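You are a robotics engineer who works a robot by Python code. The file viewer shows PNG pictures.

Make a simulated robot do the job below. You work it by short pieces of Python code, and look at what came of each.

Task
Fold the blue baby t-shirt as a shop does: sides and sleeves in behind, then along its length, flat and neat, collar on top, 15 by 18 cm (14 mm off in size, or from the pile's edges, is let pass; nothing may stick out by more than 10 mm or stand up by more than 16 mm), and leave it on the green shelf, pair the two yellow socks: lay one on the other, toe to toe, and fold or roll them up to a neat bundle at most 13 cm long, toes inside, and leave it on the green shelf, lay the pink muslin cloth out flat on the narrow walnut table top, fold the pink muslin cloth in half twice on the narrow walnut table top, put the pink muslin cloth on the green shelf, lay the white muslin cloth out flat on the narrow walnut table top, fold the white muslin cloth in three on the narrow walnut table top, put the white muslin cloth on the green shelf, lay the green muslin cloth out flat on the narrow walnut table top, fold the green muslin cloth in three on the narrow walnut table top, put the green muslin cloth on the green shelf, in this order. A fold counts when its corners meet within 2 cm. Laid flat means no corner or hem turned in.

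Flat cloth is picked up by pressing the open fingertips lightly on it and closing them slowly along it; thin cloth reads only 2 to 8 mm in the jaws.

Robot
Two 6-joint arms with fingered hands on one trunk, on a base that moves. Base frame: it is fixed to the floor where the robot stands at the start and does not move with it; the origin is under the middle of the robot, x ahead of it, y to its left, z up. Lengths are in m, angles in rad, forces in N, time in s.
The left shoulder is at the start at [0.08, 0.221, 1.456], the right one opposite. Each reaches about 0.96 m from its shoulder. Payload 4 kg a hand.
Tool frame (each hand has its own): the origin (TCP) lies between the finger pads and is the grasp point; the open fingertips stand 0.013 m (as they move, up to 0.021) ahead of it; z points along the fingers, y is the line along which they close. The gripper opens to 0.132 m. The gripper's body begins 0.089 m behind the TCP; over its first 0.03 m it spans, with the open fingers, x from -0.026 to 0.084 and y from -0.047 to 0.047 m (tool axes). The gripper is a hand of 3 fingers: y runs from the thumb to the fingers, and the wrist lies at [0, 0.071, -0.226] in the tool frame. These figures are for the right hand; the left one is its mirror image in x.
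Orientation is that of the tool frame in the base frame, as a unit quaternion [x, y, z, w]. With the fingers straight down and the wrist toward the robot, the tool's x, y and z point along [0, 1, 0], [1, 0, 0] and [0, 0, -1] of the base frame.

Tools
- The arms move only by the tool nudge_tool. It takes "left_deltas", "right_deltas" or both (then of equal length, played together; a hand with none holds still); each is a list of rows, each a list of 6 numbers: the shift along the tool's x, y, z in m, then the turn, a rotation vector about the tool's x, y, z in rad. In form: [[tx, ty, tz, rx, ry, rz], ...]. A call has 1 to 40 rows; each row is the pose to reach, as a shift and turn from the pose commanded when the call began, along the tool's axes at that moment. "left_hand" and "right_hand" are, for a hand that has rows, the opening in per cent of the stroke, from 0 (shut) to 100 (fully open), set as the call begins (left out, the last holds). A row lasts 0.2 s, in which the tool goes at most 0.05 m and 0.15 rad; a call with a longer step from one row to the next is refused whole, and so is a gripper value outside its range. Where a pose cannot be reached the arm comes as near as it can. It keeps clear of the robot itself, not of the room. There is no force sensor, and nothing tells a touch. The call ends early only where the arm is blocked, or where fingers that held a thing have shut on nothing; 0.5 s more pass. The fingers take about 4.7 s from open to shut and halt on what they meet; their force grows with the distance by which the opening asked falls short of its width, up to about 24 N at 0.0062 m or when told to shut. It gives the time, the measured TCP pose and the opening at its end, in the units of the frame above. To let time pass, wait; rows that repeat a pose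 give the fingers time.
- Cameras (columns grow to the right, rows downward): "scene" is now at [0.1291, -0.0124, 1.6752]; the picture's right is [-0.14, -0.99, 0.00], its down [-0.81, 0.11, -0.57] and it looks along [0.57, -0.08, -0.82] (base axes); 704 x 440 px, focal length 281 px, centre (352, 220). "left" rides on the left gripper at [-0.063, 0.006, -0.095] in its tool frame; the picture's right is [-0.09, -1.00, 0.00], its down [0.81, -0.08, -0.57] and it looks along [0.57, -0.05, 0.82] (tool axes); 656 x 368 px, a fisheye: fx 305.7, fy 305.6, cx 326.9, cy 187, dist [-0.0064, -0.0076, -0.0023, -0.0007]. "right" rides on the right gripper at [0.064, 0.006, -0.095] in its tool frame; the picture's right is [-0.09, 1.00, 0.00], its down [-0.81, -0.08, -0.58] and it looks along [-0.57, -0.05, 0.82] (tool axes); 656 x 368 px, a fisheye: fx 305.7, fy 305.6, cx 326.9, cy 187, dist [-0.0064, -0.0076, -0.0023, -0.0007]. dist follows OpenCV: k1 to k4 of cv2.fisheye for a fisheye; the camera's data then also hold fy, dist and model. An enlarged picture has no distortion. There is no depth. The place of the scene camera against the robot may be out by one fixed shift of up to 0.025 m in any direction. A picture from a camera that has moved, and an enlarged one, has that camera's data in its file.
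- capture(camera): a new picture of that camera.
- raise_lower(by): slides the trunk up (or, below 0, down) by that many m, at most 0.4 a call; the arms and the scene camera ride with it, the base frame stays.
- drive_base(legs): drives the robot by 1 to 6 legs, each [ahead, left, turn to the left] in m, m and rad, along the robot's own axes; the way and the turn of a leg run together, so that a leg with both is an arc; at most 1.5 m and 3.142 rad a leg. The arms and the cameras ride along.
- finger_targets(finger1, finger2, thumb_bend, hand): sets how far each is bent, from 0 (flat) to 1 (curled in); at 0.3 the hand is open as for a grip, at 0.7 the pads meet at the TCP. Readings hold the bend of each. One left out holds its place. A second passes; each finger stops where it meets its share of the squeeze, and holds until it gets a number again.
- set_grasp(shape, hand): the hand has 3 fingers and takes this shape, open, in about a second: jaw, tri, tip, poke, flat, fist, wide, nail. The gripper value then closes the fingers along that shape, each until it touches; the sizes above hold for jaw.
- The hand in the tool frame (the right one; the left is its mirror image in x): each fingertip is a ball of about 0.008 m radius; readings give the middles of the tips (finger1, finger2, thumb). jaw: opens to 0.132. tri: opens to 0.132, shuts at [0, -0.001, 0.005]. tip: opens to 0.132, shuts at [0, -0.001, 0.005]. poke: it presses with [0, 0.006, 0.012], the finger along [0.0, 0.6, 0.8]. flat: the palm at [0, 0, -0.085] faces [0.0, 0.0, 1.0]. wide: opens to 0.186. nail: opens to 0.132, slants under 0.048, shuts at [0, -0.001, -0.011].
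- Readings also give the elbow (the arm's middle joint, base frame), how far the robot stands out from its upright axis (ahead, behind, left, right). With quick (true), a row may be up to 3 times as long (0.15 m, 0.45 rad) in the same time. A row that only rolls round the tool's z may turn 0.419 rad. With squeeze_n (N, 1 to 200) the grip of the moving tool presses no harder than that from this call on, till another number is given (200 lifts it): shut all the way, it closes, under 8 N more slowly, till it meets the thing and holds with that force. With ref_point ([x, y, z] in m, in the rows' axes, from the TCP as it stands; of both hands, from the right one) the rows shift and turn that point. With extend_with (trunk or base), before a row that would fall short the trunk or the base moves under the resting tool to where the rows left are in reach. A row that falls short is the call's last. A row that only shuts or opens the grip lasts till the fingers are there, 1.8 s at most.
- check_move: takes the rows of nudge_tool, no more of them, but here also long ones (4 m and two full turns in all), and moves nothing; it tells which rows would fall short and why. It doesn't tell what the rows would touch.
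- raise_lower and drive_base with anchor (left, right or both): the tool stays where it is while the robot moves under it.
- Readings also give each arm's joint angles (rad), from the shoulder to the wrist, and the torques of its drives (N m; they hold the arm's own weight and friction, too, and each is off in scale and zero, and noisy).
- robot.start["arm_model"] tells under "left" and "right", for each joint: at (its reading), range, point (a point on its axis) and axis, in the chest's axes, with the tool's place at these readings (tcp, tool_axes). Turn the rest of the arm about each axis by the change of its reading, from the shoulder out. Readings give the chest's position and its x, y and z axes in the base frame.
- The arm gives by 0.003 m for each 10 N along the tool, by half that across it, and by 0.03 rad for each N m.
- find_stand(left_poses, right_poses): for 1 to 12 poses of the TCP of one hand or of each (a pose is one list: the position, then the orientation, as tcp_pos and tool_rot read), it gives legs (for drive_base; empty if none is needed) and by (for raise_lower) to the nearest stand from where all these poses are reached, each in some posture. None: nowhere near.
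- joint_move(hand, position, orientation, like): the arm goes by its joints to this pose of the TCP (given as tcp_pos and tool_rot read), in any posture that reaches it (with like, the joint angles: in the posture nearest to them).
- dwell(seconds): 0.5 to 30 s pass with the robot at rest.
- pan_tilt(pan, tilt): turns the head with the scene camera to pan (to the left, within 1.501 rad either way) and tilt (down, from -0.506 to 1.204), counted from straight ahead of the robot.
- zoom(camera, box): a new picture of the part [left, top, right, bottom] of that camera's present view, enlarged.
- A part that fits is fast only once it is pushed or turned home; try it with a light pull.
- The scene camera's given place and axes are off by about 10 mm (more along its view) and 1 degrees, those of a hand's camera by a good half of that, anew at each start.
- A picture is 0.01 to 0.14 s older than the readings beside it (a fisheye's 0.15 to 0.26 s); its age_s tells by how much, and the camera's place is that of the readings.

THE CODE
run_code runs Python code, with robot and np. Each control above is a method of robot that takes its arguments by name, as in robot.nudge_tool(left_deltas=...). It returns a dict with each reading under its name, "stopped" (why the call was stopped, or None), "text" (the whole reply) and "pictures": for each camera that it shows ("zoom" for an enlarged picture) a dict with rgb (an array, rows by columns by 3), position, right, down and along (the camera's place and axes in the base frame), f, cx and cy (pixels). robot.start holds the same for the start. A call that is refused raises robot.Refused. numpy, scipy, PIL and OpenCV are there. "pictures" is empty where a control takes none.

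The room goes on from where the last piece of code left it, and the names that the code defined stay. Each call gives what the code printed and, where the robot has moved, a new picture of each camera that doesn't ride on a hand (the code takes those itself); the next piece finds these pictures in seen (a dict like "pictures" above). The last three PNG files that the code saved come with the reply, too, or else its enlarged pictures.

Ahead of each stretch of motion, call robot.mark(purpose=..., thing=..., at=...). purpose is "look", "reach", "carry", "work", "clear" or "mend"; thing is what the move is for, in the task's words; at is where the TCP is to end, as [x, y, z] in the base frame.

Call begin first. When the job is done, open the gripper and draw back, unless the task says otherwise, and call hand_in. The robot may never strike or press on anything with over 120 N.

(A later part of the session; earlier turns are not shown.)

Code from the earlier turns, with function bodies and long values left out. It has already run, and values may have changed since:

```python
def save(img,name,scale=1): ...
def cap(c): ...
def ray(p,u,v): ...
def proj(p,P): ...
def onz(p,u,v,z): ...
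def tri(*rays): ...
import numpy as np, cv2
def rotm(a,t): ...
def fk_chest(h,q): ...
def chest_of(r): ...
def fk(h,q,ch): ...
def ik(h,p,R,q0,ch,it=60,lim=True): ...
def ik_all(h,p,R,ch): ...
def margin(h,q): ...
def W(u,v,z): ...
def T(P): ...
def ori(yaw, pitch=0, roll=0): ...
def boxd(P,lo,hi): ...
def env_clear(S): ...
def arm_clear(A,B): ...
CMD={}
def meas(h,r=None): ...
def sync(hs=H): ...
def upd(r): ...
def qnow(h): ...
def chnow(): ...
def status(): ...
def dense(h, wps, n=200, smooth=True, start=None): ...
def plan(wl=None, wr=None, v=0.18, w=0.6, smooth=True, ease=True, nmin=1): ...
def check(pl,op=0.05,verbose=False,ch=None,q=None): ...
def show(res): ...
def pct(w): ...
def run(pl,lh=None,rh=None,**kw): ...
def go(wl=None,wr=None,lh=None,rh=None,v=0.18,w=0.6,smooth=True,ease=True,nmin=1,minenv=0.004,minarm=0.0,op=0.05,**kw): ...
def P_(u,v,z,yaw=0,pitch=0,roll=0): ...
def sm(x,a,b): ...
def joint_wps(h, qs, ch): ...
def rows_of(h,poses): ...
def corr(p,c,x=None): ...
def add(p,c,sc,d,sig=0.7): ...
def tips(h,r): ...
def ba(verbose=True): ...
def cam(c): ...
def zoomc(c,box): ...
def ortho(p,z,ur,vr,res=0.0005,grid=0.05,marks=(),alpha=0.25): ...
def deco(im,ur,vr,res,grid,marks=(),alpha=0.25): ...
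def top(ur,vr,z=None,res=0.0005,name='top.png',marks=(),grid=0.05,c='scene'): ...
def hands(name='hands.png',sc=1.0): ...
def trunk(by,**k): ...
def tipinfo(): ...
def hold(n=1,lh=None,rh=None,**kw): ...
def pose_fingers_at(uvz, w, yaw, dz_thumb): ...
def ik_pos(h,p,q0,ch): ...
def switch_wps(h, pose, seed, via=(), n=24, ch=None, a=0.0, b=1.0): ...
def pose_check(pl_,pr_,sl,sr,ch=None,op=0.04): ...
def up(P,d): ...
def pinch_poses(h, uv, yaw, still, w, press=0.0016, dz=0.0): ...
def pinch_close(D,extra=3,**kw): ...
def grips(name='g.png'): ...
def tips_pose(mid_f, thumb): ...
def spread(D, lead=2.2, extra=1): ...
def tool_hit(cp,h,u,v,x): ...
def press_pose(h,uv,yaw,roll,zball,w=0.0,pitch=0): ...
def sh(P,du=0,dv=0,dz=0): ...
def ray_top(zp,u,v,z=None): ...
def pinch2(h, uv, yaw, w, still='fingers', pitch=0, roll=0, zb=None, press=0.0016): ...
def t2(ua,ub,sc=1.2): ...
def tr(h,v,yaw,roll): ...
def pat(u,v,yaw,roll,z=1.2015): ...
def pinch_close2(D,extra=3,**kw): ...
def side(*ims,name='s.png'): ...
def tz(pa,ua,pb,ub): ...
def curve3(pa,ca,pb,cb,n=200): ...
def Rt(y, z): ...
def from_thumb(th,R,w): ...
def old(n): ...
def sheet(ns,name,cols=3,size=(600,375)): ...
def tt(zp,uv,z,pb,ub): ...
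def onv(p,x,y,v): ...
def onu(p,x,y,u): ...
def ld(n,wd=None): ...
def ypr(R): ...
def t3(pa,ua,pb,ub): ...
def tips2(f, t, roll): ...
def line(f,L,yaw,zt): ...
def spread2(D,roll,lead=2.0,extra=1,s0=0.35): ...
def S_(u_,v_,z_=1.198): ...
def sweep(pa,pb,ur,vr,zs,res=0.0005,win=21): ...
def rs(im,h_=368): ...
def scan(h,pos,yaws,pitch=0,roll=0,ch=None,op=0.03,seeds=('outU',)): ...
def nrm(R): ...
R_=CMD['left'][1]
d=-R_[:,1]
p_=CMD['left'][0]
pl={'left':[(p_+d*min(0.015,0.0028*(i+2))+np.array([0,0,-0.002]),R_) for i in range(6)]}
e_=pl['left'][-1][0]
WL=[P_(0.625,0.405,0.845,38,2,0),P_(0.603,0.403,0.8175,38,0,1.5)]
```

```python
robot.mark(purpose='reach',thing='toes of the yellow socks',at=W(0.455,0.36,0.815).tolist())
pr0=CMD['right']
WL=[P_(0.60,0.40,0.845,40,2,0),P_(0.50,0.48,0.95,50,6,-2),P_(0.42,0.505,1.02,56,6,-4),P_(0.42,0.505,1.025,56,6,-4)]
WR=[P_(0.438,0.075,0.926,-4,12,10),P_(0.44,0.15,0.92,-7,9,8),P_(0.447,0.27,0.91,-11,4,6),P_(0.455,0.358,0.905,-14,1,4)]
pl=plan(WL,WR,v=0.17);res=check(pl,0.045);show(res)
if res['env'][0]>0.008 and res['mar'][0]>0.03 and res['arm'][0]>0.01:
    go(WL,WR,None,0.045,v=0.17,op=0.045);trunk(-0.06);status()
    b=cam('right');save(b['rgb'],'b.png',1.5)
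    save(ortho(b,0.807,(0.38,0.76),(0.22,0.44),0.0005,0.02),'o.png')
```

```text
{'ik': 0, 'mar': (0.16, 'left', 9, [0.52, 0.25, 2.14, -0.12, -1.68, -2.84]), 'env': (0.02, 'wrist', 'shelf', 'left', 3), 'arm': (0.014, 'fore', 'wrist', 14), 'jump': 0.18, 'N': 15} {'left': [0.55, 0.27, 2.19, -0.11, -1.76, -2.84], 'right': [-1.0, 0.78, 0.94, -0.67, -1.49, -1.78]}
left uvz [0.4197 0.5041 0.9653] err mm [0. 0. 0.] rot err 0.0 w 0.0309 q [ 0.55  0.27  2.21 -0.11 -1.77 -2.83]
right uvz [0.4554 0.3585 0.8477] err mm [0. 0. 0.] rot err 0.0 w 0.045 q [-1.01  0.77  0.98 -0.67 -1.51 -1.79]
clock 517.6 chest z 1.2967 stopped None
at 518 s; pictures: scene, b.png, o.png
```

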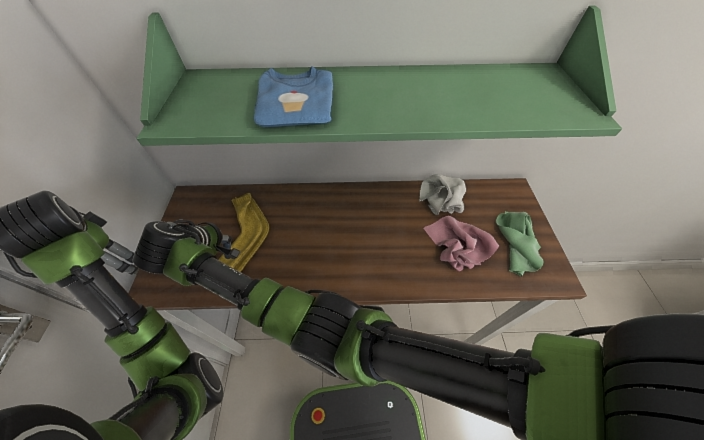

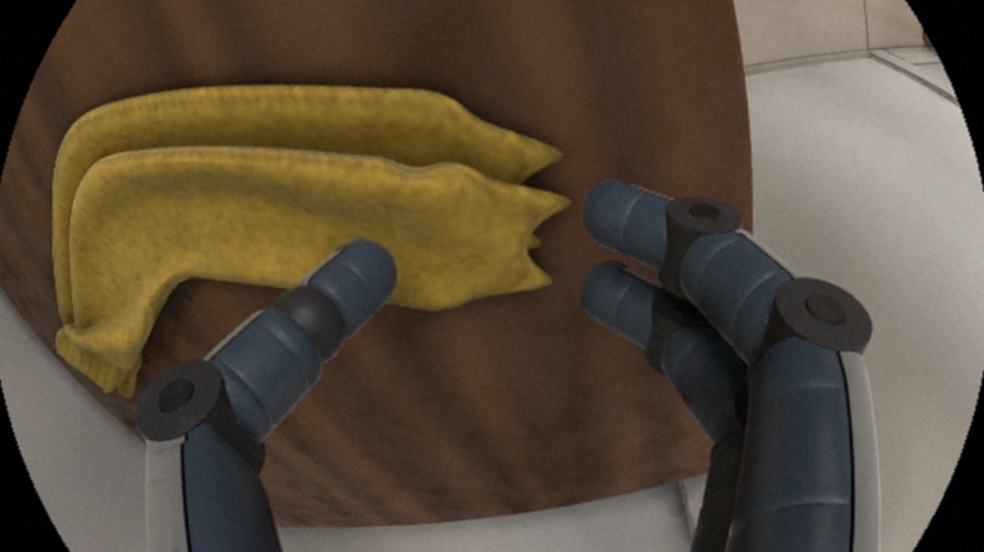

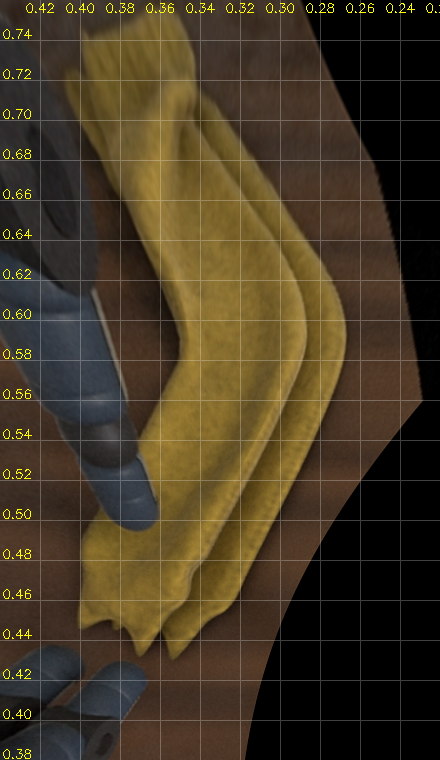

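```python
A,B=pinch2('right',(0.482,0.356),-14,0.045,'thumb',pitch=0,roll=2,zb=0.8110)
print(T(A[0]),T(B[0]))
res=check({'right':[A,B]},0.045);show(res)
go(None,[A],v=0.06,op=0.045,minarm=-0.005);status()
pinch_close({'right':(A,B)});status();tipinfo()
zb_=zoomc('right',[150,40,460,260]);save(zb_['rgb'],'b.png')
```

```text
[0.4514 0.3635 0.8153] [0.4757 0.3574 0.8151]
{'ik': 0, 'mar': (0.58, 'right', 0, [-1.01, 0.83, 0.76, -0.67, -1.43, -1.72]), 'env': (0.017, 'fing', 'table', 'right', 0), 'arm': (0.022, 'fore', 'wrist', 0), 'jump': 0.22, 'N': 2} {'left': [0.55, 0.27, 2.21, -0.11, -1.77, -2.83], 'right': [-0.97, 0.86, 0.7, -0.67, -1.39, -1.73]}
left uvz [0.419  0.5036 0.9654] err mm [-0.7 -0.5  0.1] rot err 0.0 w 0.0309 q [ 0.55  0.26  2.21 -0.11 -1.77 -2.83]
right uvz [0.4518 0.363  0.8176] err mm [ 0.3 -0.4  2.3] rot err 0.009 w 0.0454 q [-1.02  0.82  0.79 -0.68 -1.45 -1.72]
clock 519.0 chest z 1.297 stopped None
left uvz [0.4193 0.5039 0.965 ] err mm [-0.4 -0.1 -0.3] rot err 0.0 w 0.0309 q [ 0.55  0.26  2.21 -0.11 -1.77 -2.84]
right uvz [0.4768 0.3583 0.8175] err mm [1.1 0.8 2.4] rot err 0.008 w 0.0 q [-0.98  0.85  0.73 -0.67 -1.4  -1.74]
clock 521.6 chest z 1.2968 stopped None
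left tips uvz [[0.3969, 0.4906, 0.9594], [0.4174, 0.4779, 0.9615], [0.4326, 0.5234, 0.9611]] bend [0.61, 0.61, 0.61] tq [1.01, 12.35, -0.24, 7.23, -0.04, 0.5, -0.08]
right tips uvz [[0.4684, 0.3484, 0.8111], [0.4737, 0.3721, 0.8121], [0.484, 0.3566, 0.8132]] bend [0.71, 0.71, 0.71] tq [-1.64, 20.93, -0.01, 6.28, 0.09, 0.06, -0.12]
at 522 s; pictures: scene, b.png
```

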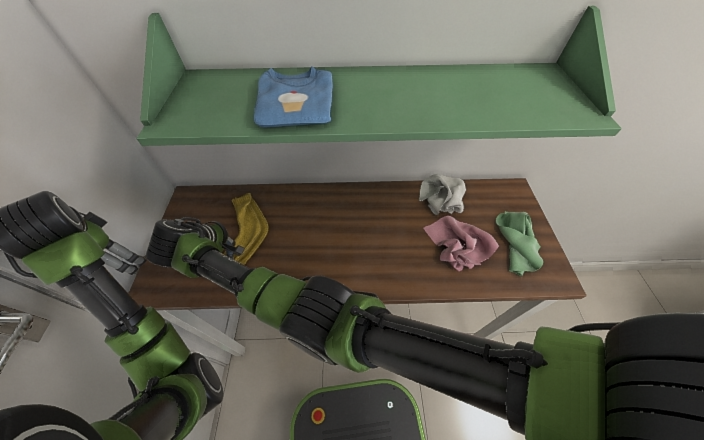

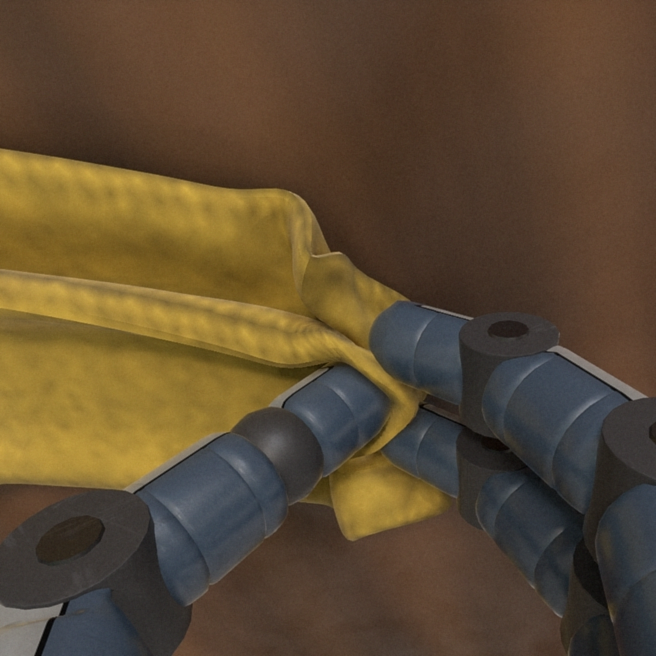

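```python
robot.mark(purpose='work',thing='toes of the yellow socks, folded in',at=W(0.61,0.332,0.83).tolist())
WR=[P_(0.488,0.354,0.848,-14,2,4),P_(0.518,0.345,0.875,-11,8,7),P_(0.556,0.336,0.885,-7,14,9)]
pl=plan(None,WR,v=0.07);res=check(pl,0.0);show(res)
go(None,WR,v=0.07,op=0.0);status()
a,b=hands(sc=1.2);zs=zoomc('scene',[200,180,300,290]);save(zs['rgb'],'zs.png')
```

```text
{'ik': 0, 'mar': (0.57, 'right', 3, [-0.96, 0.81, 0.89, -0.68, -1.44, -1.8]), 'env': (0.02, 'fing', 'table', 'right', 0), 'arm': (0.04, 'fore', 'wrist', 2), 'jump': 0.06, 'N': 11} {'left': [0.55, 0.26, 2.21, -0.11, -1.77, -2.84], 'right': [-0.89, 0.72, 1.1, -0.76, -1.26, -1.94]}
left uvz [0.4193 0.5041 0.9649] err mm [-0.4  0.1 -0.4] rot err 0.0 w 0.0309 q [ 0.55  0.26  2.21 -0.11 -1.77 -2.84]
right uvz [0.5558 0.3349 0.8846] err mm [-0.2 -1.1 -0.4] rot err 0.005 w 0.0 q [-0.9   0.7   1.13 -0.76 -1.26 -1.94]
clock 524.4 chest z 1.2968 stopped None
at 525 s; pictures: scene, hands.png, zs.png
```

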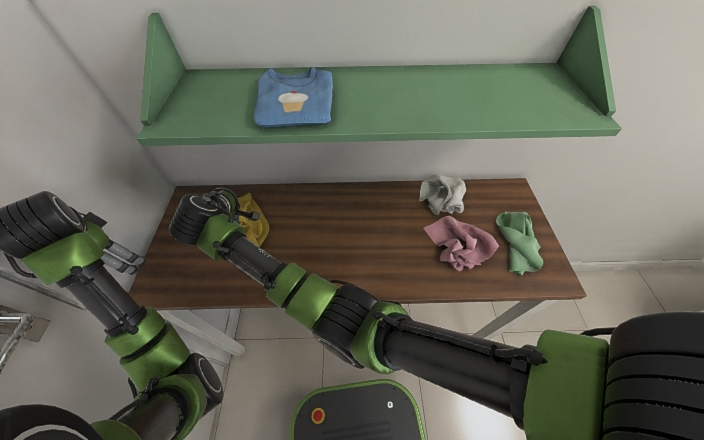

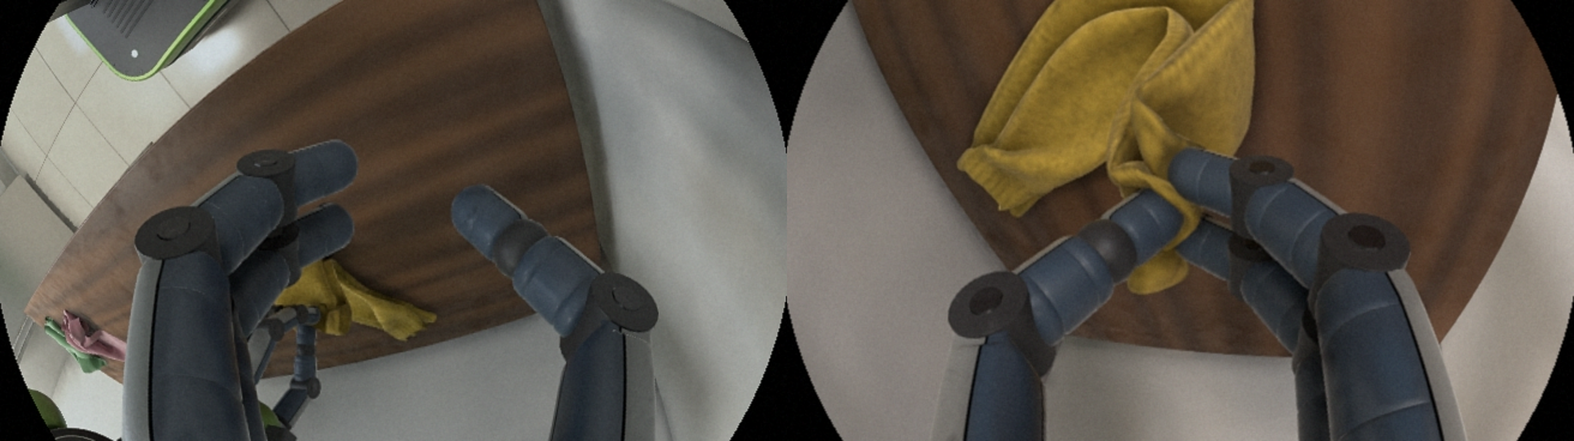

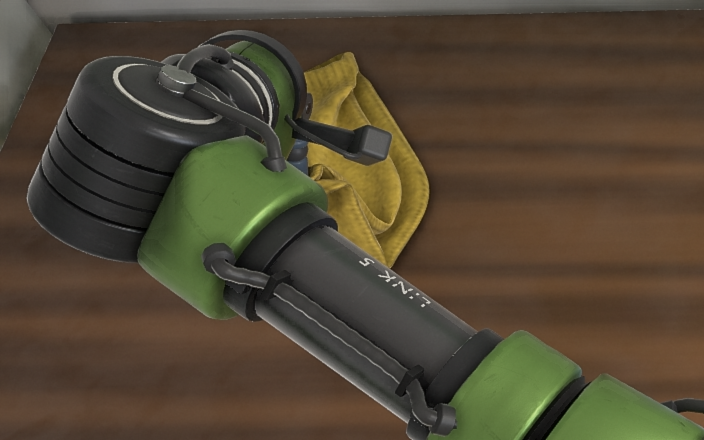

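```python
WR=[P_(0.590,0.333,0.868,-4,12,9),P_(0.612,0.331,0.836,-2,8,9)]
pl=plan(None,WR,v=0.06);res=check(pl,0.0);show(res)
go(None,WR,v=0.06,op=0.0);status()
zb_=zoomc('right',[110,-40,500,280]) if False else zoomc('right',[110,0,500,280])
za=zoomc('left',[200,170,420,340]);side(za['rgb'],zb_['rgb'])
zp=top((0.48,0.79),(0.2,0.46),0.81,0.0005,grid=0.02)
```

```text
{'ik': 0, 'mar': (0.69, 'right', 8, [-0.78, 0.86, 0.73, -0.66, -1.01, -1.97]), 'env': (0.033, 'fing', 'table', 'right', 8), 'arm': (0.082, 'fore', 'wrist', 0), 'jump': 0.07, 'N': 9} {'left': [0.55, 0.26, 2.21, -0.11, -1.77, -2.84], 'right': [-0.78, 0.86, 0.73, -0.66, -1.01, -1.97]}
left uvz [0.4193 0.5041 0.9649] err mm [-0.4  0.1 -0.4] rot err 0.0 w 0.0309 q [ 0.55  0.26  2.21 -0.11 -1.77 -2.84]
right uvz [0.6123 0.3301 0.8356] err mm [ 0.3 -0.9 -0.4] rot err 0.007 w 0.0 q [-0.79  0.84  0.76 -0.66 -1.03 -1.97]
clock 530.0 chest z 1.2968 stopped None
at 531 s; pictures: scene, s.png, top.png
```

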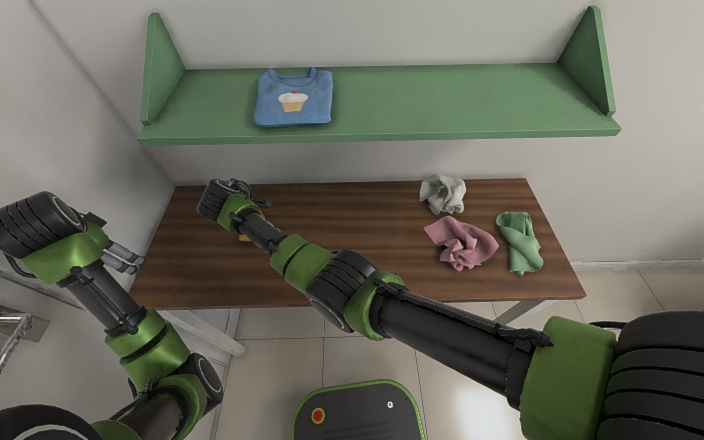

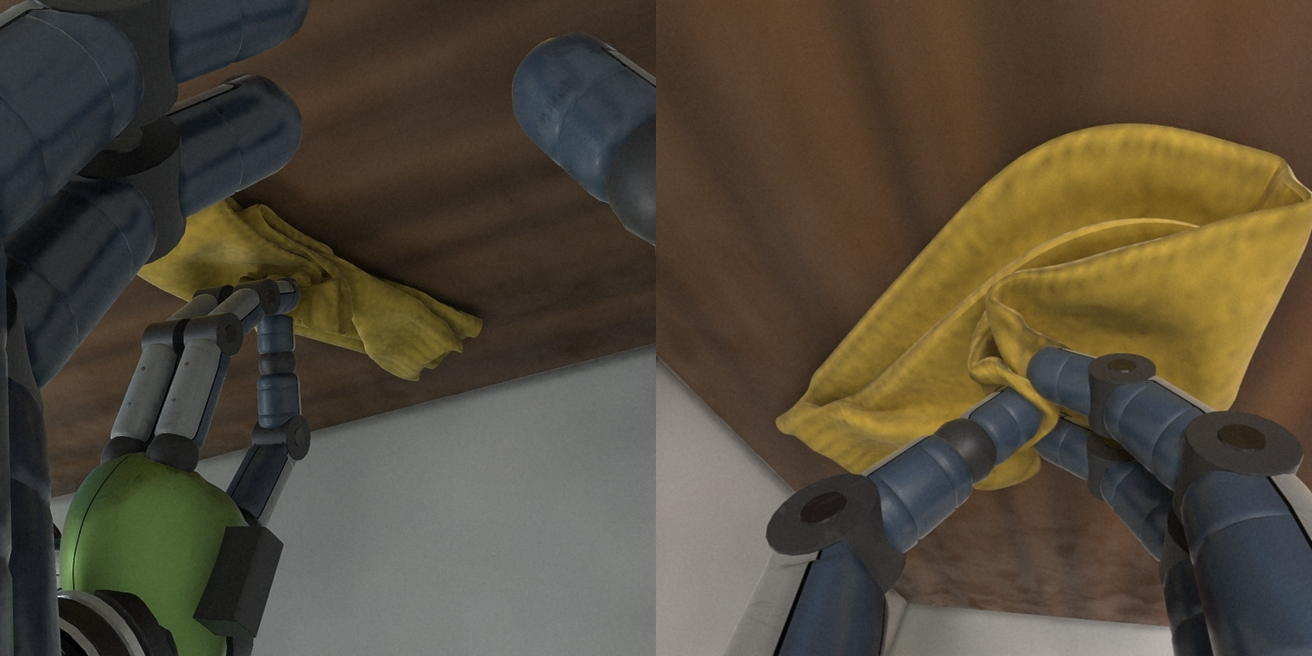

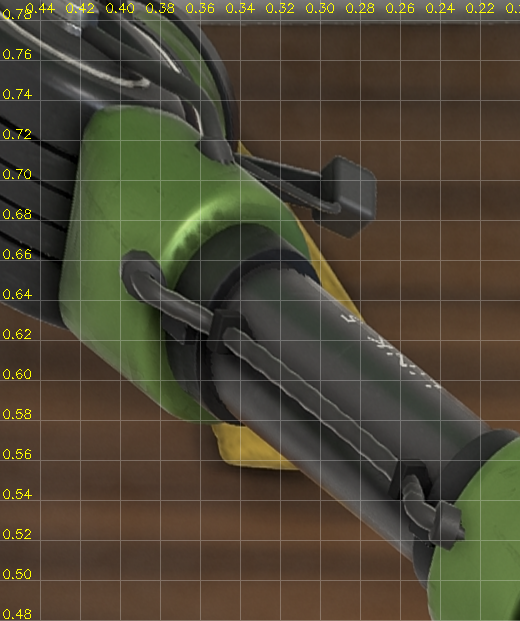

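```python
robot.mark(purpose='clear',thing='toes of the yellow socks',at=W(0.60,0.27,0.87).tolist())
go(None,[P_(0.615,0.330,0.824,-2,6,9)],v=0.05,op=0.0)
R_=CMD['right'][1];d=-R_[:,1];p_=CMD['right'][0]
pl={'right':[(p_+d*min(0.017,0.0028*(i+2)),R_) for i in range(7)]}
run(pl,None,0.035)
go(None,[P_(0.635,0.325,0.85,-2,10,10),P_(0.60,0.25,0.875,-6,12,12)],v=0.1,op=0.035);status()
b=cam('right');save(b['rgb'],'b.png',1.5)
zp=top((0.48,0.79),(0.2,0.46),0.81,0.0005,grid=0.02)
```

```text
left uvz [0.4193 0.5042 0.9648] err mm [-0.3  0.2 -0.5] rot err 0.002 w 0.0309 q [ 0.55  0.26  2.21 -0.11 -1.77 -2.84]
right uvz [0.5995 0.2488 0.8741] err mm [-0.5 -1.2 -0.9] rot err 0.002 w 0.036 q [-0.73  0.55  1.36 -0.59 -1.21 -2.13]
clock 535.7 chest z 1.2968 stopped None
at 536 s; pictures: scene, b.png, top.png
```

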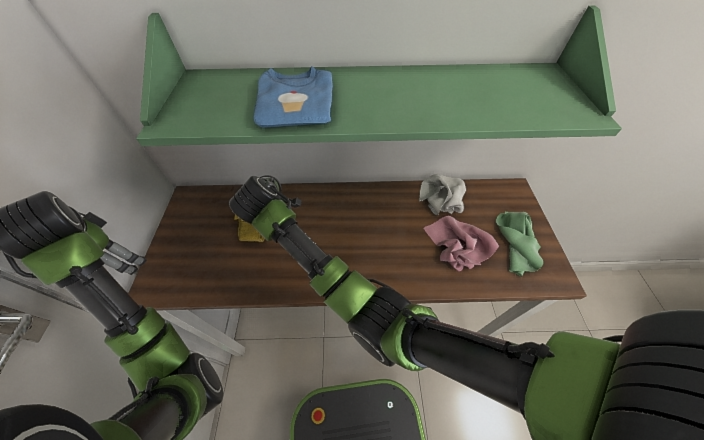

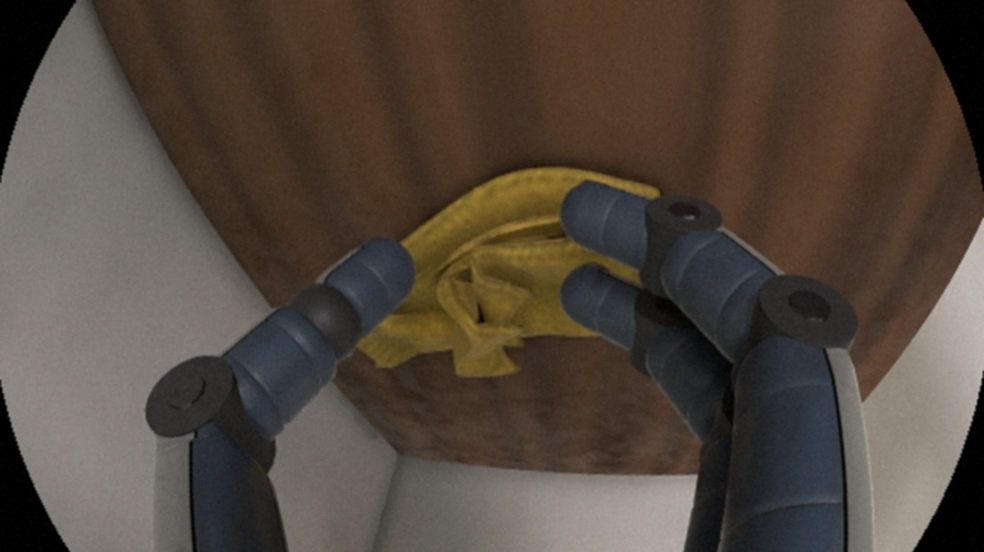

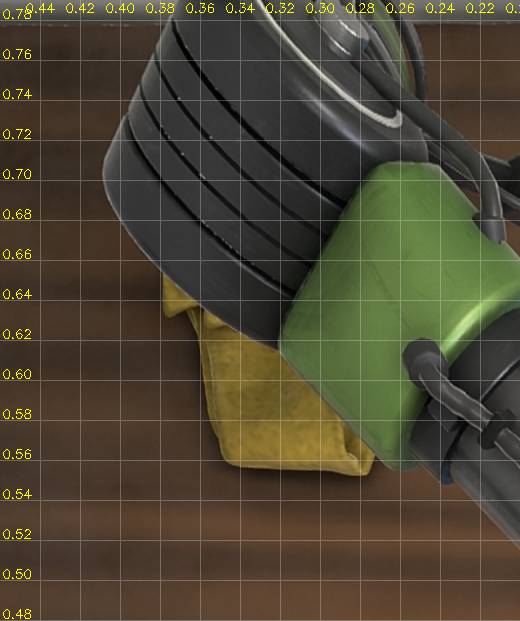

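```python
robot.mark(purpose='reach',thing='cuffs of the yellow socks',at=W(0.71,0.37,0.815).tolist())
WL=[P_(0.52,0.47,0.91,46,6,-2),P_(0.62,0.45,0.865,40,3,-1)];WR=[P_(0.55,0.16,0.885,-6,12,12),P_(0.50,0.09,0.89,-6,12,10)]
pl=plan(WL,WR,v=0.17);res=check(pl,0.045);show(res)
go(WL,WR,0.045,None,v=0.17,op=0.045);status()
za=zoomc('left',[150,120,450,368]);save(za['rgb'],'a.png')
zp=top((0.52,0.79),(0.22,0.44),0.81,0.0004,grid=0.02)
```

```text
{'ik': 0, 'mar': (0.17, 'left', 0, [0.53, 0.27, 2.18, -0.12, -1.74, -2.83]), 'env': (0.02, 'wrist', 'shelf', 'left', 6), 'arm': (0.173, 'fore', 'wrist', 2), 'jump': 0.12, 'N': 9} {'left': [0.23, 0.47, 1.53, -0.21, -1.3, -2.79], 'right': [-0.65, 0.13, 2.05, -0.52, -1.42, -2.35]}
left uvz [0.62   0.4497 0.8649] err mm [-0.  -0.3 -0.1] rot err 0.005 w 0.045 q [ 0.24  0.47  1.54 -0.21 -1.31 -2.79]
right uvz [0.4989 0.0889 0.8893] err mm [-1.1 -1.1 -0.7] rot err 0.004 w 0.036 q [-0.66  0.12  2.06 -0.53 -1.42 -2.34]
clock 538.1 chest z 1.2968 stopped None
at 538 s; pictures: scene, a.png, top.png
```

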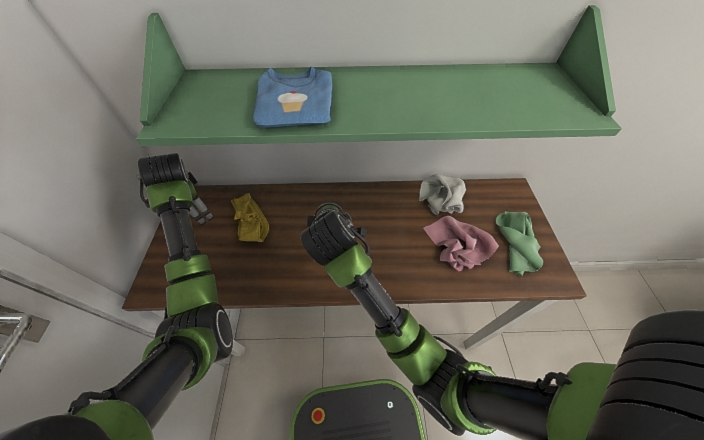

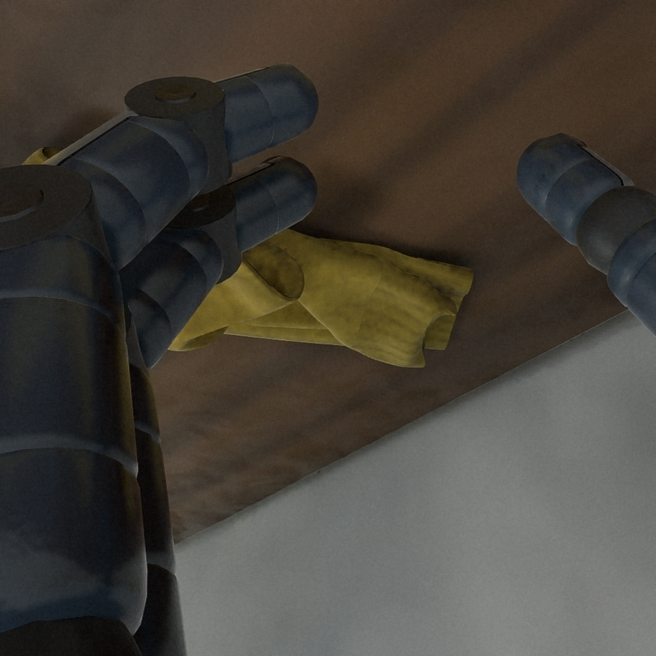

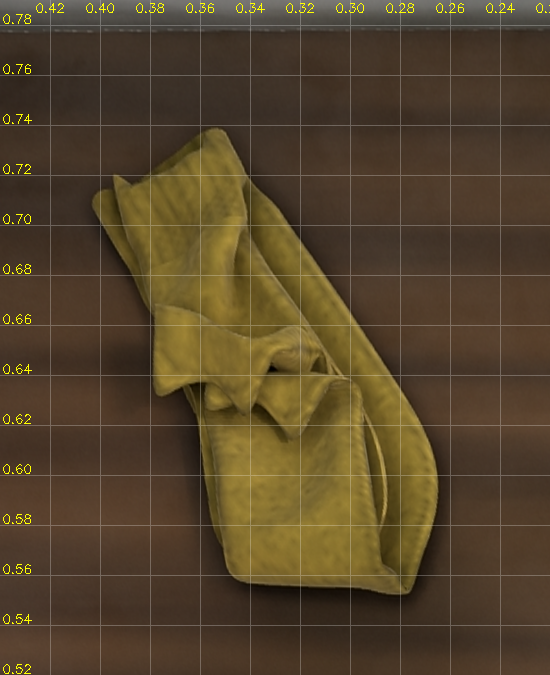

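```python
ch=chnow()
scan('left',(0.565,0.313,0.815),(12,16,20,24),2,0,ch)
scan('left',(0.645,0.335,0.878),(20,26),12,0,ch);scan('left',(0.645,0.335,0.878),(20,26),5,0,ch)
for pt in (0,-10,-20):scan('left',(0.69,0.358,0.832),(24,30),pt,0,ch,op=0.0)
print('toe tips',t3(zp,proj(zp,W(0.632,0.377,0.81)),za,(175,350)))
```

```text
left (0.565, 0.313, 0.815) yaw 12 p 2 r 0 outU no 0.028
  left (0.565, 0.313, 0.815) yaw 16 p 2 r 0 outU no 0.003
  left (0.565, 0.313, 0.815) yaw 20 p 2 r 0 outU [ 0.03  0.2   1.78 -0.14 -1.26 -2.93] mar 0.07 (0.016, 'fing', 'table')
  left (0.565, 0.313, 0.815) yaw 24 p 2 r 0 outU [ 0.02  0.2   1.78 -0.19 -1.27 -2.86] mar 0.15 (0.016, 'fing', 'table')
  left (0.645, 0.335, 0.878) yaw 20 p 12 r 0 outU [ 0.06  0.35  1.7  -0.1  -1.17 -2.94] mar 0.06 (0.03, 'wrist', 'shelf')
  left (0.645, 0.335, 0.878) yaw 26 p 12 r 0 outU [ 0.04  0.36  1.7  -0.18 -1.18 -2.82] mar 0.18 (0.028, 'wrist', 'shelf')
  left (0.645, 0.335, 0.878) yaw 20 p 5 r 0 outU [ 0.05  0.43  1.62 -0.12 -1.28 -2.96] mar 0.05 (0.015, 'wrist', 'shelf')
  left (0.645, 0.335, 0.878) yaw 26 p 5 r 0 outU [ 0.04  0.43  1.62 -0.19 -1.3  -2.84] mar 0.16 (0.015, 'wrist', 'shelf')
  left (0.69, 0.358, 0.832) yaw 24 p 0 r 0 outU [ 0.06  0.59  1.24 -0.17 -1.15 -2.88] mar 0.12 (0.034, 'fing', 'table')
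  left (0.69, 0.358, 0.832) yaw 30 p 0 r 0 outU [ 0.05  0.59  1.23 -0.25 -1.17 -2.76] mar 0.24 (0.034, 'fing', 'table')
  left (0.69, 0.358, 0.832) yaw 24 p -10 r 0 outU [ 0.05  0.72  1.03 -0.2  -1.25 -2.9 ] mar 0.11 (0.035, 'thumb', 'table')
  left (0.69, 0.358, 0.832) yaw 30 p -10 r 0 outU [ 0.04  0.73  1.02 -0.27 -1.26 -2.78] mar 0.22 (0.035, 'thumb', 'table')
  left (0.69, 0.358, 0.832) yaw 24 p -20 r 0 outU [ 0.04  0.9   0.71 -0.23 -1.27 -2.89] mar 0.11 (0.022, 'palm', 'wall')
  left (0.69, 0.358, 0.832) yaw 30 p -20 r 0 outU [ 0.03  0.91  0.68 -0.3  -1.28 -2.78] mar 0.22 (0.022, 'flange', 'wall')
toe tips (array([0.6092, 0.3545, 0.8589]), 9.6)
at 538 s; pictures: none, as the robot has not moved
```

```python
robot.mark(purpose='reach',thing='folded end of the yellow socks',at=W(0.575,0.318,0.816).tolist())
A,B=pinch2('left',(0.586,0.323),21,0.036,'thumb',pitch=2,roll=0,zb=0.8130)
WL=[P_(0.565,0.385,0.868,30,4,0),up(A,0.03),A]
pl=plan(WL,None,v=0.13);res=check(pl,0.036);show(res)
go(WL,None,0.036,None,v=0.13,op=0.036);status();tipinfo()
za=zoomc('left',[150,20,500,300]);save(za['rgb'],'a.png')
```

```text
{'ik': 0, 'mar': (0.07, 'left', 7, [0.03, 0.21, 1.84, -0.15, -1.34, -2.93]), 'env': (0.017, 'fing', 'table', 'left', 9), 'arm': (0.127, 'fore', 'flange', 7), 'jump': 0.09, 'N': 10} {'left': [0.03, 0.19, 1.8, -0.15, -1.27, -2.92], 'right': [-0.66, 0.12, 2.06, -0.53, -1.42, -2.34]}
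left uvz [0.5604 0.3125 0.8192] err mm [-0.3 -0.8  3.1] rot err 0.005 w 0.0362 q [ 0.02  0.18  1.82 -0.15 -1.28 -2.92]
right uvz [0.4985 0.0887 0.8897] err mm [-1.5 -1.3 -0.3] rot err 0.006 w 0.036 q [-0.66  0.12  2.06 -0.53 -1.42 -2.34]
clock 540.5 chest z 1.297 stopped None
left tips uvz [[0.5324, 0.3144, 0.8134], [0.5417, 0.292, 0.8133], [0.5845, 0.3226, 0.816]] bend [0.59, 0.6, 0.59] tq [0.54, 9.99, -0.14, 6.3, 0.04, 0.16, 0.0]
right tips uvz [[0.4744, 0.0798, 0.8785], [0.4765, 0.1042, 0.8823], [0.5258, 0.0866, 0.8904]] bend [0.6, 0.6, 0.59] tq [-0.66, 12.16, 0.09, 7.45, -0.33, 0.67, -0.05]
at 541 s; pictures: scene, a.png
```

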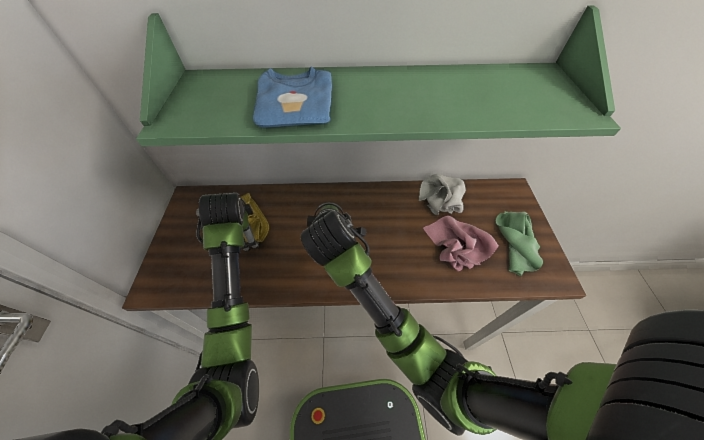

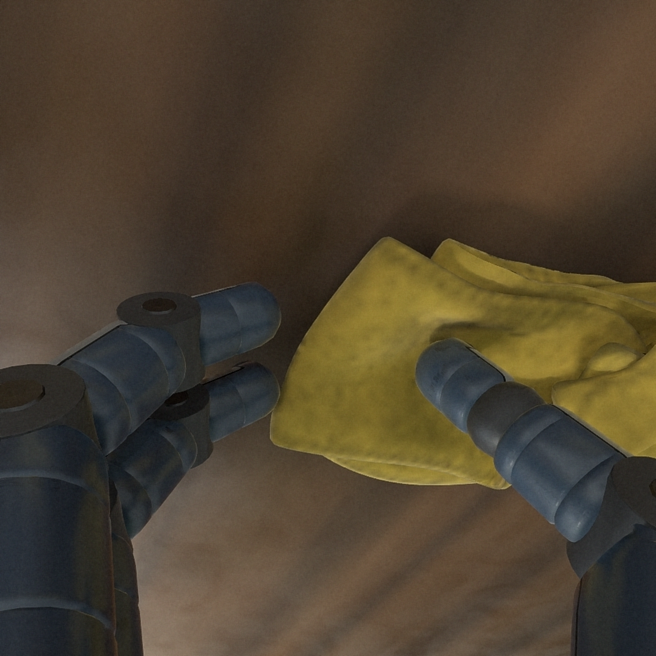

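```python
pinch_close({'left':(A,up(B,0.001))});status();tipinfo()
za=zoomc('left',[150,20,500,300]);zb_=zoomc('right',[180,180,400,368]);side(za['rgb'],zb_['rgb'])
```

```text
left uvz [0.5795 0.3194 0.8198] err mm [-0.3 -1.2  2. ] rot err 0.006 w 0.0 q [ 0.04  0.24  1.75 -0.14 -1.26 -2.92]
right uvz [0.4988 0.0884 0.8894] err mm [-1.2 -1.6 -0.6] rot err 0.006 w 0.036 q [-0.66  0.12  2.06 -0.53 -1.42 -2.34]
clock 543.0 chest z 1.2968 stopped None
left tips uvz [[0.5701, 0.3282, 0.8136], [0.5766, 0.3062, 0.8131], [0.586, 0.3223, 0.816]] bend [0.71, 0.7, 0.71] tq [0.97, 10.55, -0.28, 6.36, -0.11, 0.23, -0.12]
right tips uvz [[0.4747, 0.0795, 0.8782], [0.4768, 0.1039, 0.882], [0.5261, 0.0864, 0.8901]] bend [0.6, 0.6, 0.59] tq [-1.4, 12.84, -0.35, 8.1, -0.49, 0.48, -0.12]
at 543 s; pictures: scene, s.png
```

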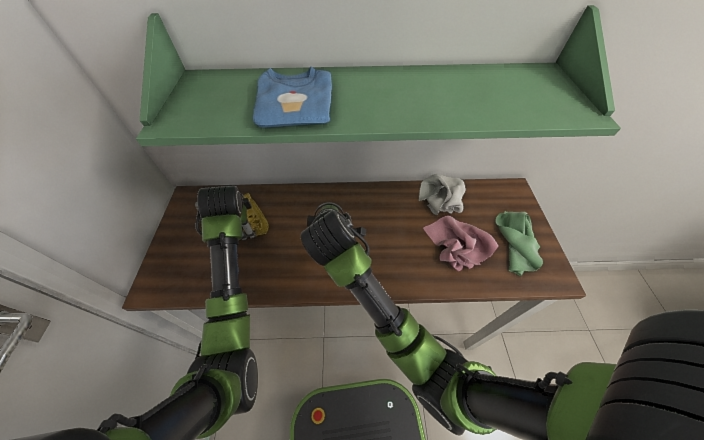

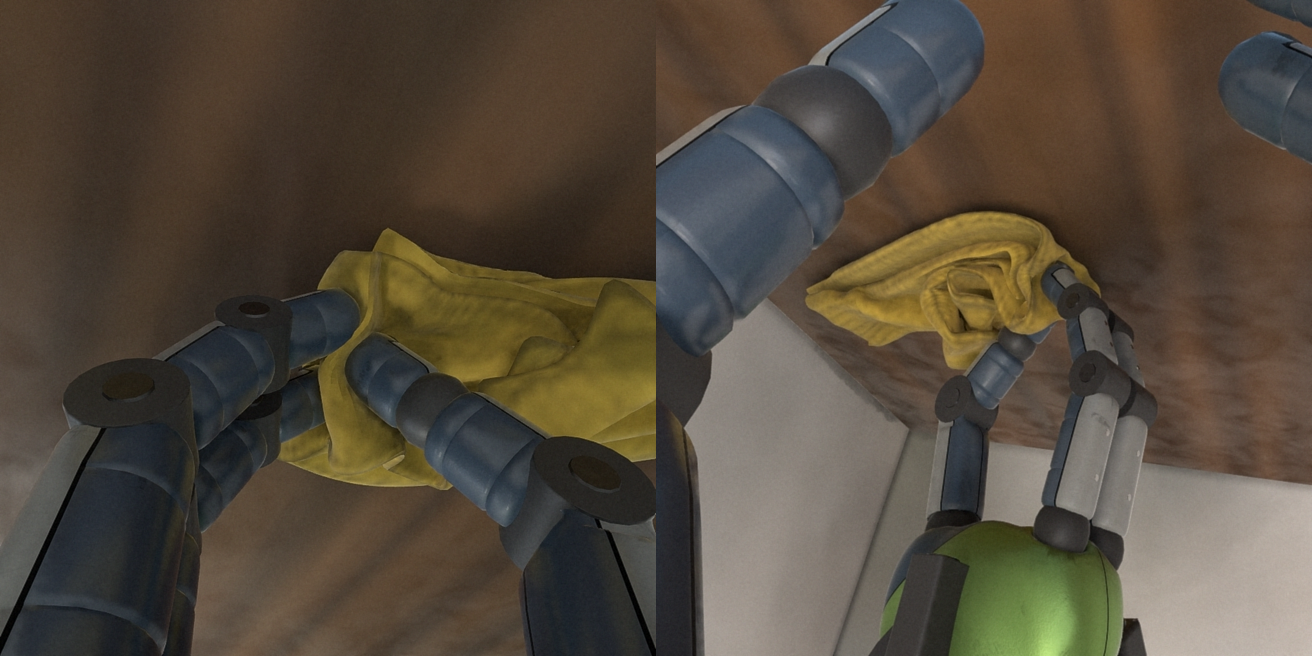

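```python
robot.mark(purpose='work',thing='yellow socks, rolled over onto their cuffs',at=W(0.69,0.358,0.835).tolist())
WL=[P_(0.586,0.322,0.848,22,5,0),P_(0.612,0.328,0.874,23,9,0),P_(0.648,0.339,0.884,25,10,0)]
pl=plan(WL,None,v=0.07);res=check(pl,0.0);show(res)
go(WL,None,v=0.07,op=0.0);status()
za=zoomc('left',[150,0,500,300]);zb_=zoomc('right',[160,180,380,368]);side(za['rgb'],zb_['rgb'])
```

```text
{'ik': 0, 'mar': (0.08, 'left', 0, [0.04, 0.24, 1.74, -0.14, -1.26, -2.92]), 'env': (0.017, 'wrist', 'shelf', 'left', 9), 'arm': (0.134, 'fore', 'flange', 1), 'jump': 0.04, 'N': 10} {'left': [0.05, 0.4, 1.67, -0.16, -1.22, -2.85], 'right': [-0.66, 0.12, 2.06, -0.53, -1.42, -2.34]}
left uvz [0.6471 0.3379 0.884 ] err mm [-0.9 -1.1 -0. ] rot err 0.003 w 0.0 q [ 0.05  0.39  1.69 -0.16 -1.23 -2.86]
right uvz [0.4989 0.0888 0.8893] err mm [-1.1 -1.2 -0.7] rot err 0.004 w 0.036 q [-0.66  0.12  2.06 -0.53 -1.42 -2.34]
clock 545.6 chest z 1.2968 stopped None
at 546 s; pictures: scene, s.png
```

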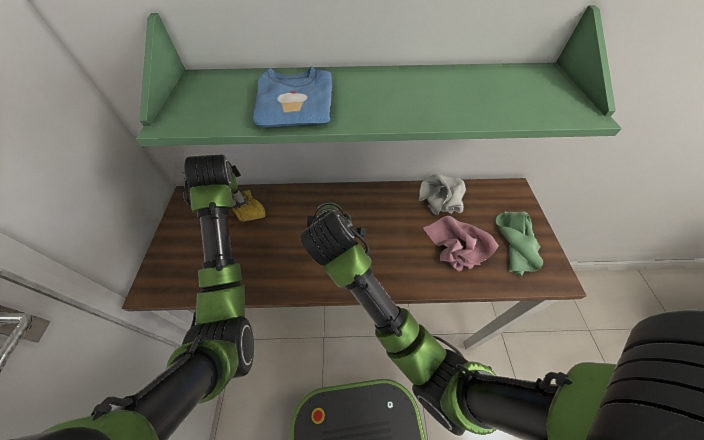

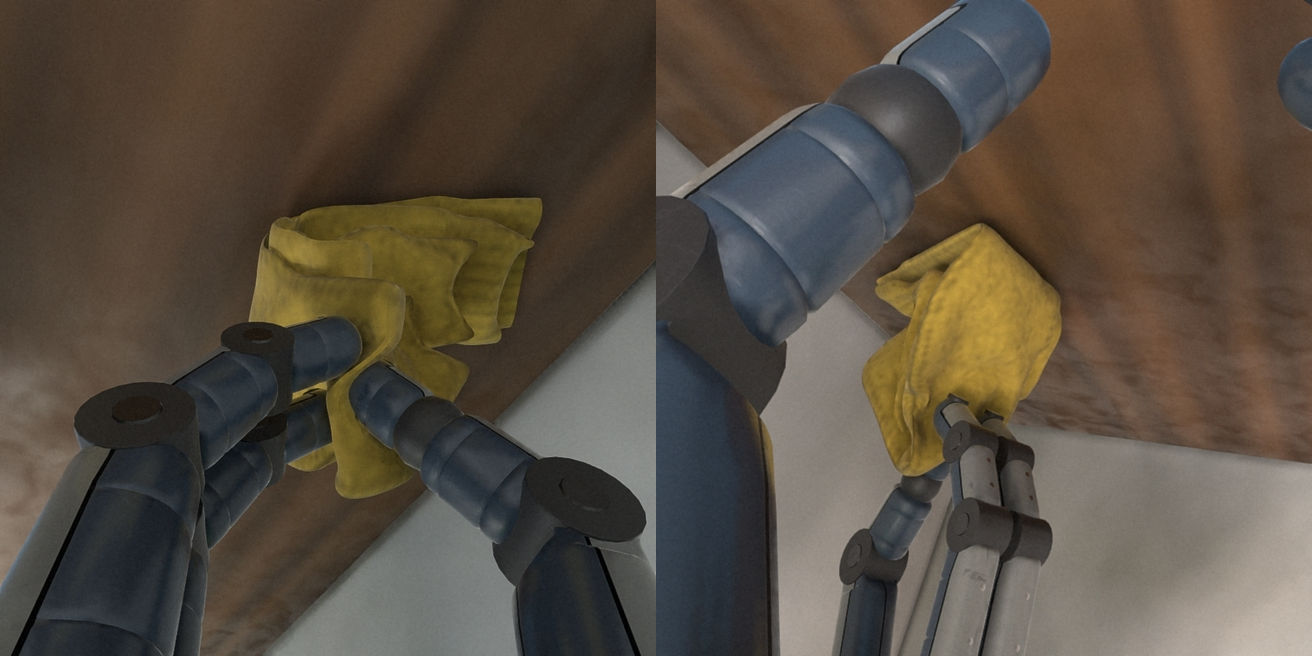

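```python
for nm,px,z_ in (('toe1',(475,243),0.82),('toe2',(470,335),0.82),('cuff lo L',(542,200),0.806),('cuff lo R',(510,327),0.806),('cuff up L',(533,243),0.812),('hinge L',(285,218),0.812)):
    print(nm,np.round(T(onz(za,*px,z_)),3))
for nm,px,z_ in (('hinge R',(325,224),0.808),('near',(404,300),0.815)):print(nm,np.round(T(onz(zb_,*px,z_)),3))
zp=top((0.56,0.79),(0.24,0.44),0.81,0.0004,grid=0.02)
```

```text
toe1 [0.691 0.381 0.82 ]
toe2 [0.717 0.35  0.82 ]
cuff lo L [0.713 0.406 0.806]
cuff lo R [0.744 0.359 0.806]
cuff up L [0.718 0.392 0.812]
hinge L [0.626 0.354 0.812]
hinge R [0.643 0.284 0.808]
near [0.62  0.342 0.815]
at 546 s; pictures: top.png
```

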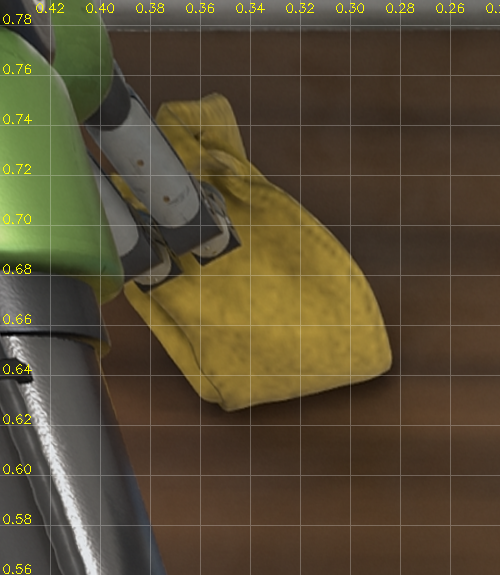

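```python
WL=[P_(0.682,0.352,0.868,26,2,0),P_(0.707,0.366,0.836,27,-15,0)]
pl=plan(WL,None,v=0.06,w=0.4);res=check(pl,0.0);show(res)
go(WL,None,v=0.06,w=0.4,op=0.0);status()
za=zoomc('left',[150,0,500,300]);zb_=zoomc('right',[160,180,380,368]);side(za['rgb'],zb_['rgb'])
zp=top((0.56,0.79),(0.24,0.44),0.81,0.0004,grid=0.02)
```

```text
{'ik': 0, 'mar': (0.15, 'left', 0, [0.05, 0.41, 1.65, -0.17, -1.23, -2.85]), 'env': (0.014, 'palm', 'wall', 'left', 9), 'arm': (0.104, 'elbow', 'wrist', 8), 'jump': 0.16, 'N': 10} {'left': [0.05, 0.89, 0.73, -0.25, -1.21, -2.83], 'right': [-0.66, 0.12, 2.06, -0.53, -1.42, -2.34]}
left uvz [0.7063 0.3652 0.8359] err mm [-0.7 -0.8 -0.1] rot err 0.006 w 0.0 q [ 0.05  0.87  0.78 -0.24 -1.24 -2.84]
right uvz [0.4988 0.0887 0.8894] err mm [-1.2 -1.3 -0.6] rot err 0.006 w 0.036 q [-0.66  0.12  2.06 -0.53 -1.42 -2.34]
clock 548.1 chest z 1.2968 stopped None
at 548 s; pictures: scene, s.png, top.png
```

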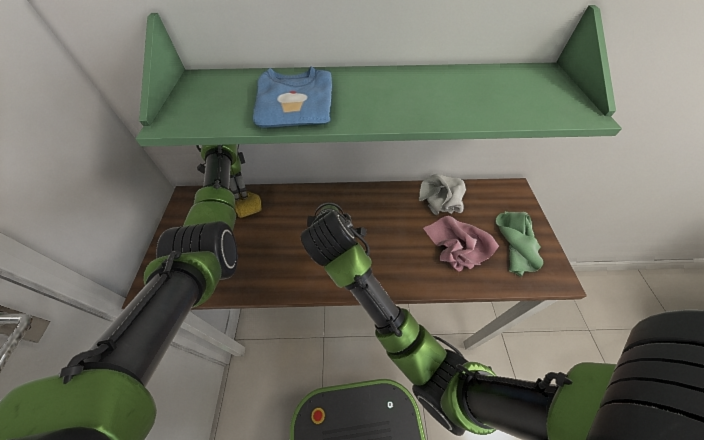

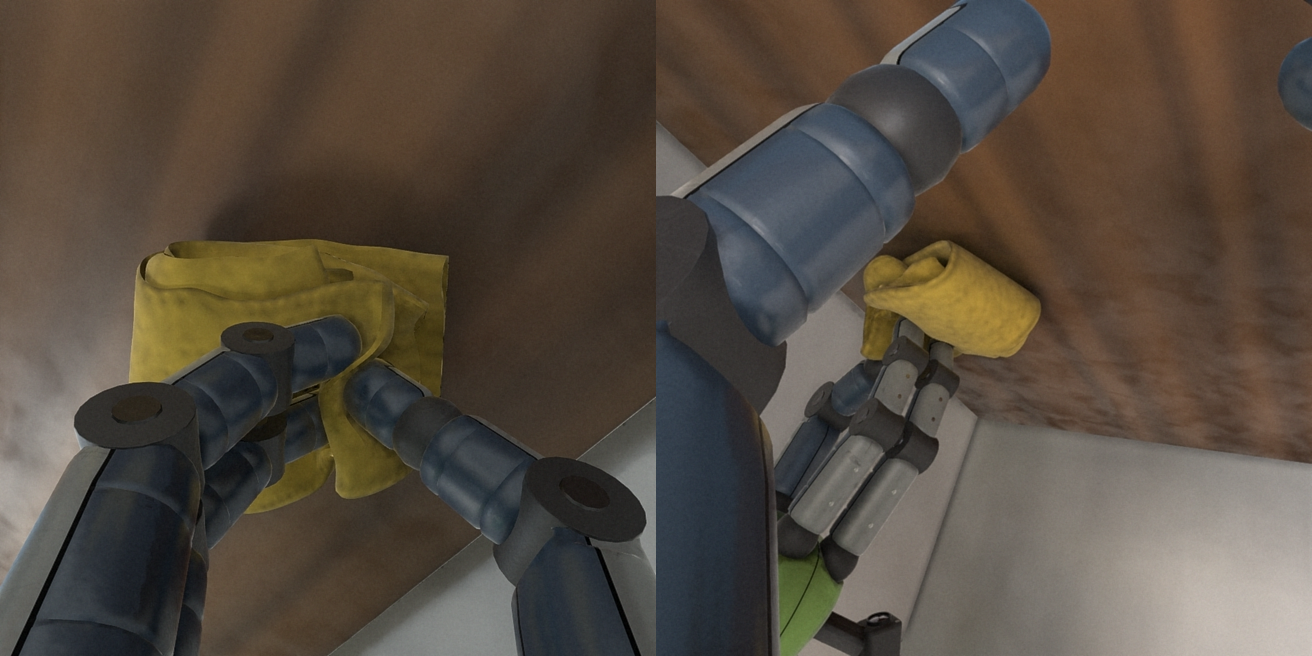

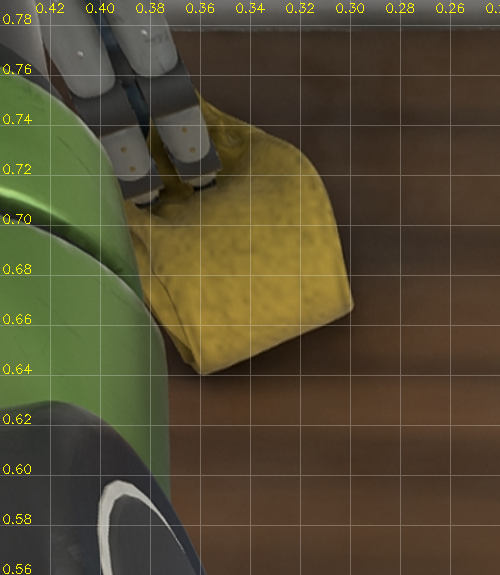

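```python
robot.mark(purpose='clear',thing='yellow sock bundle',at=W(0.67,0.41,0.865).tolist())
go([P_(0.708,0.367,0.826,27,-10,0)],None,v=0.05,w=0.4,op=0.0)
R_=CMD['left'][1];d=W(np.cos(np.radians(27)),np.sin(np.radians(27)),0)-W(0,0,0);p_=CMD['left'][0]
pl={'left':[]}
for i in range(7):
    s=min(1,(i+2)/7.5);pl['left'].append((p_+d*0.024*s+np.array([0,0,0.003*s]),ori(27,-10+12*s,0)))
show(check(pl,0.032));run(pl,0.032,None)
go([P_(0.735,0.385,0.853,29,4,0),P_(0.68,0.42,0.866,34,4,0)],None,v=0.1,op=0.032);status()
za=zoomc('left',[150,60,480,340]);zb_=zoomc('right',[160,180,380,368]);side(za['rgb'],zb_['rgb'])
zp=top((0.58,0.79),(0.26,0.46),0.815,0.0004,grid=0.02)
```

```text
{'ik': 0, 'mar': (0.18, 'left', 0, [0.06, 0.77, 0.92, -0.23, -1.14, -2.83]), 'env': (0.012, 'thumb', 'wall', 'left', 6), 'arm': (0.11, 'elbow', 'wrist', 0), 'jump': 0.06, 'N': 7} {'left': [0.08, 0.71, 1.02, -0.2, -1.03, -2.82], 'right': [-0.66, 0.12, 2.06, -0.53, -1.42, -2.34]}
left uvz [0.6799 0.419  0.8655] err mm [-0.1 -1.  -0.5] rot err 0.007 w 0.031 q [ 0.16  0.57  1.37 -0.2  -1.2  -2.81]
right uvz [0.4989 0.089  0.8893] err mm [-1.1 -1.  -0.7] rot err 0.004 w 0.036 q [-0.66  0.12  2.06 -0.53 -1.42 -2.34]
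clock 553.3 chest z 1.2968 stopped None
at 553 s; pictures: scene, s.png, top.png
```

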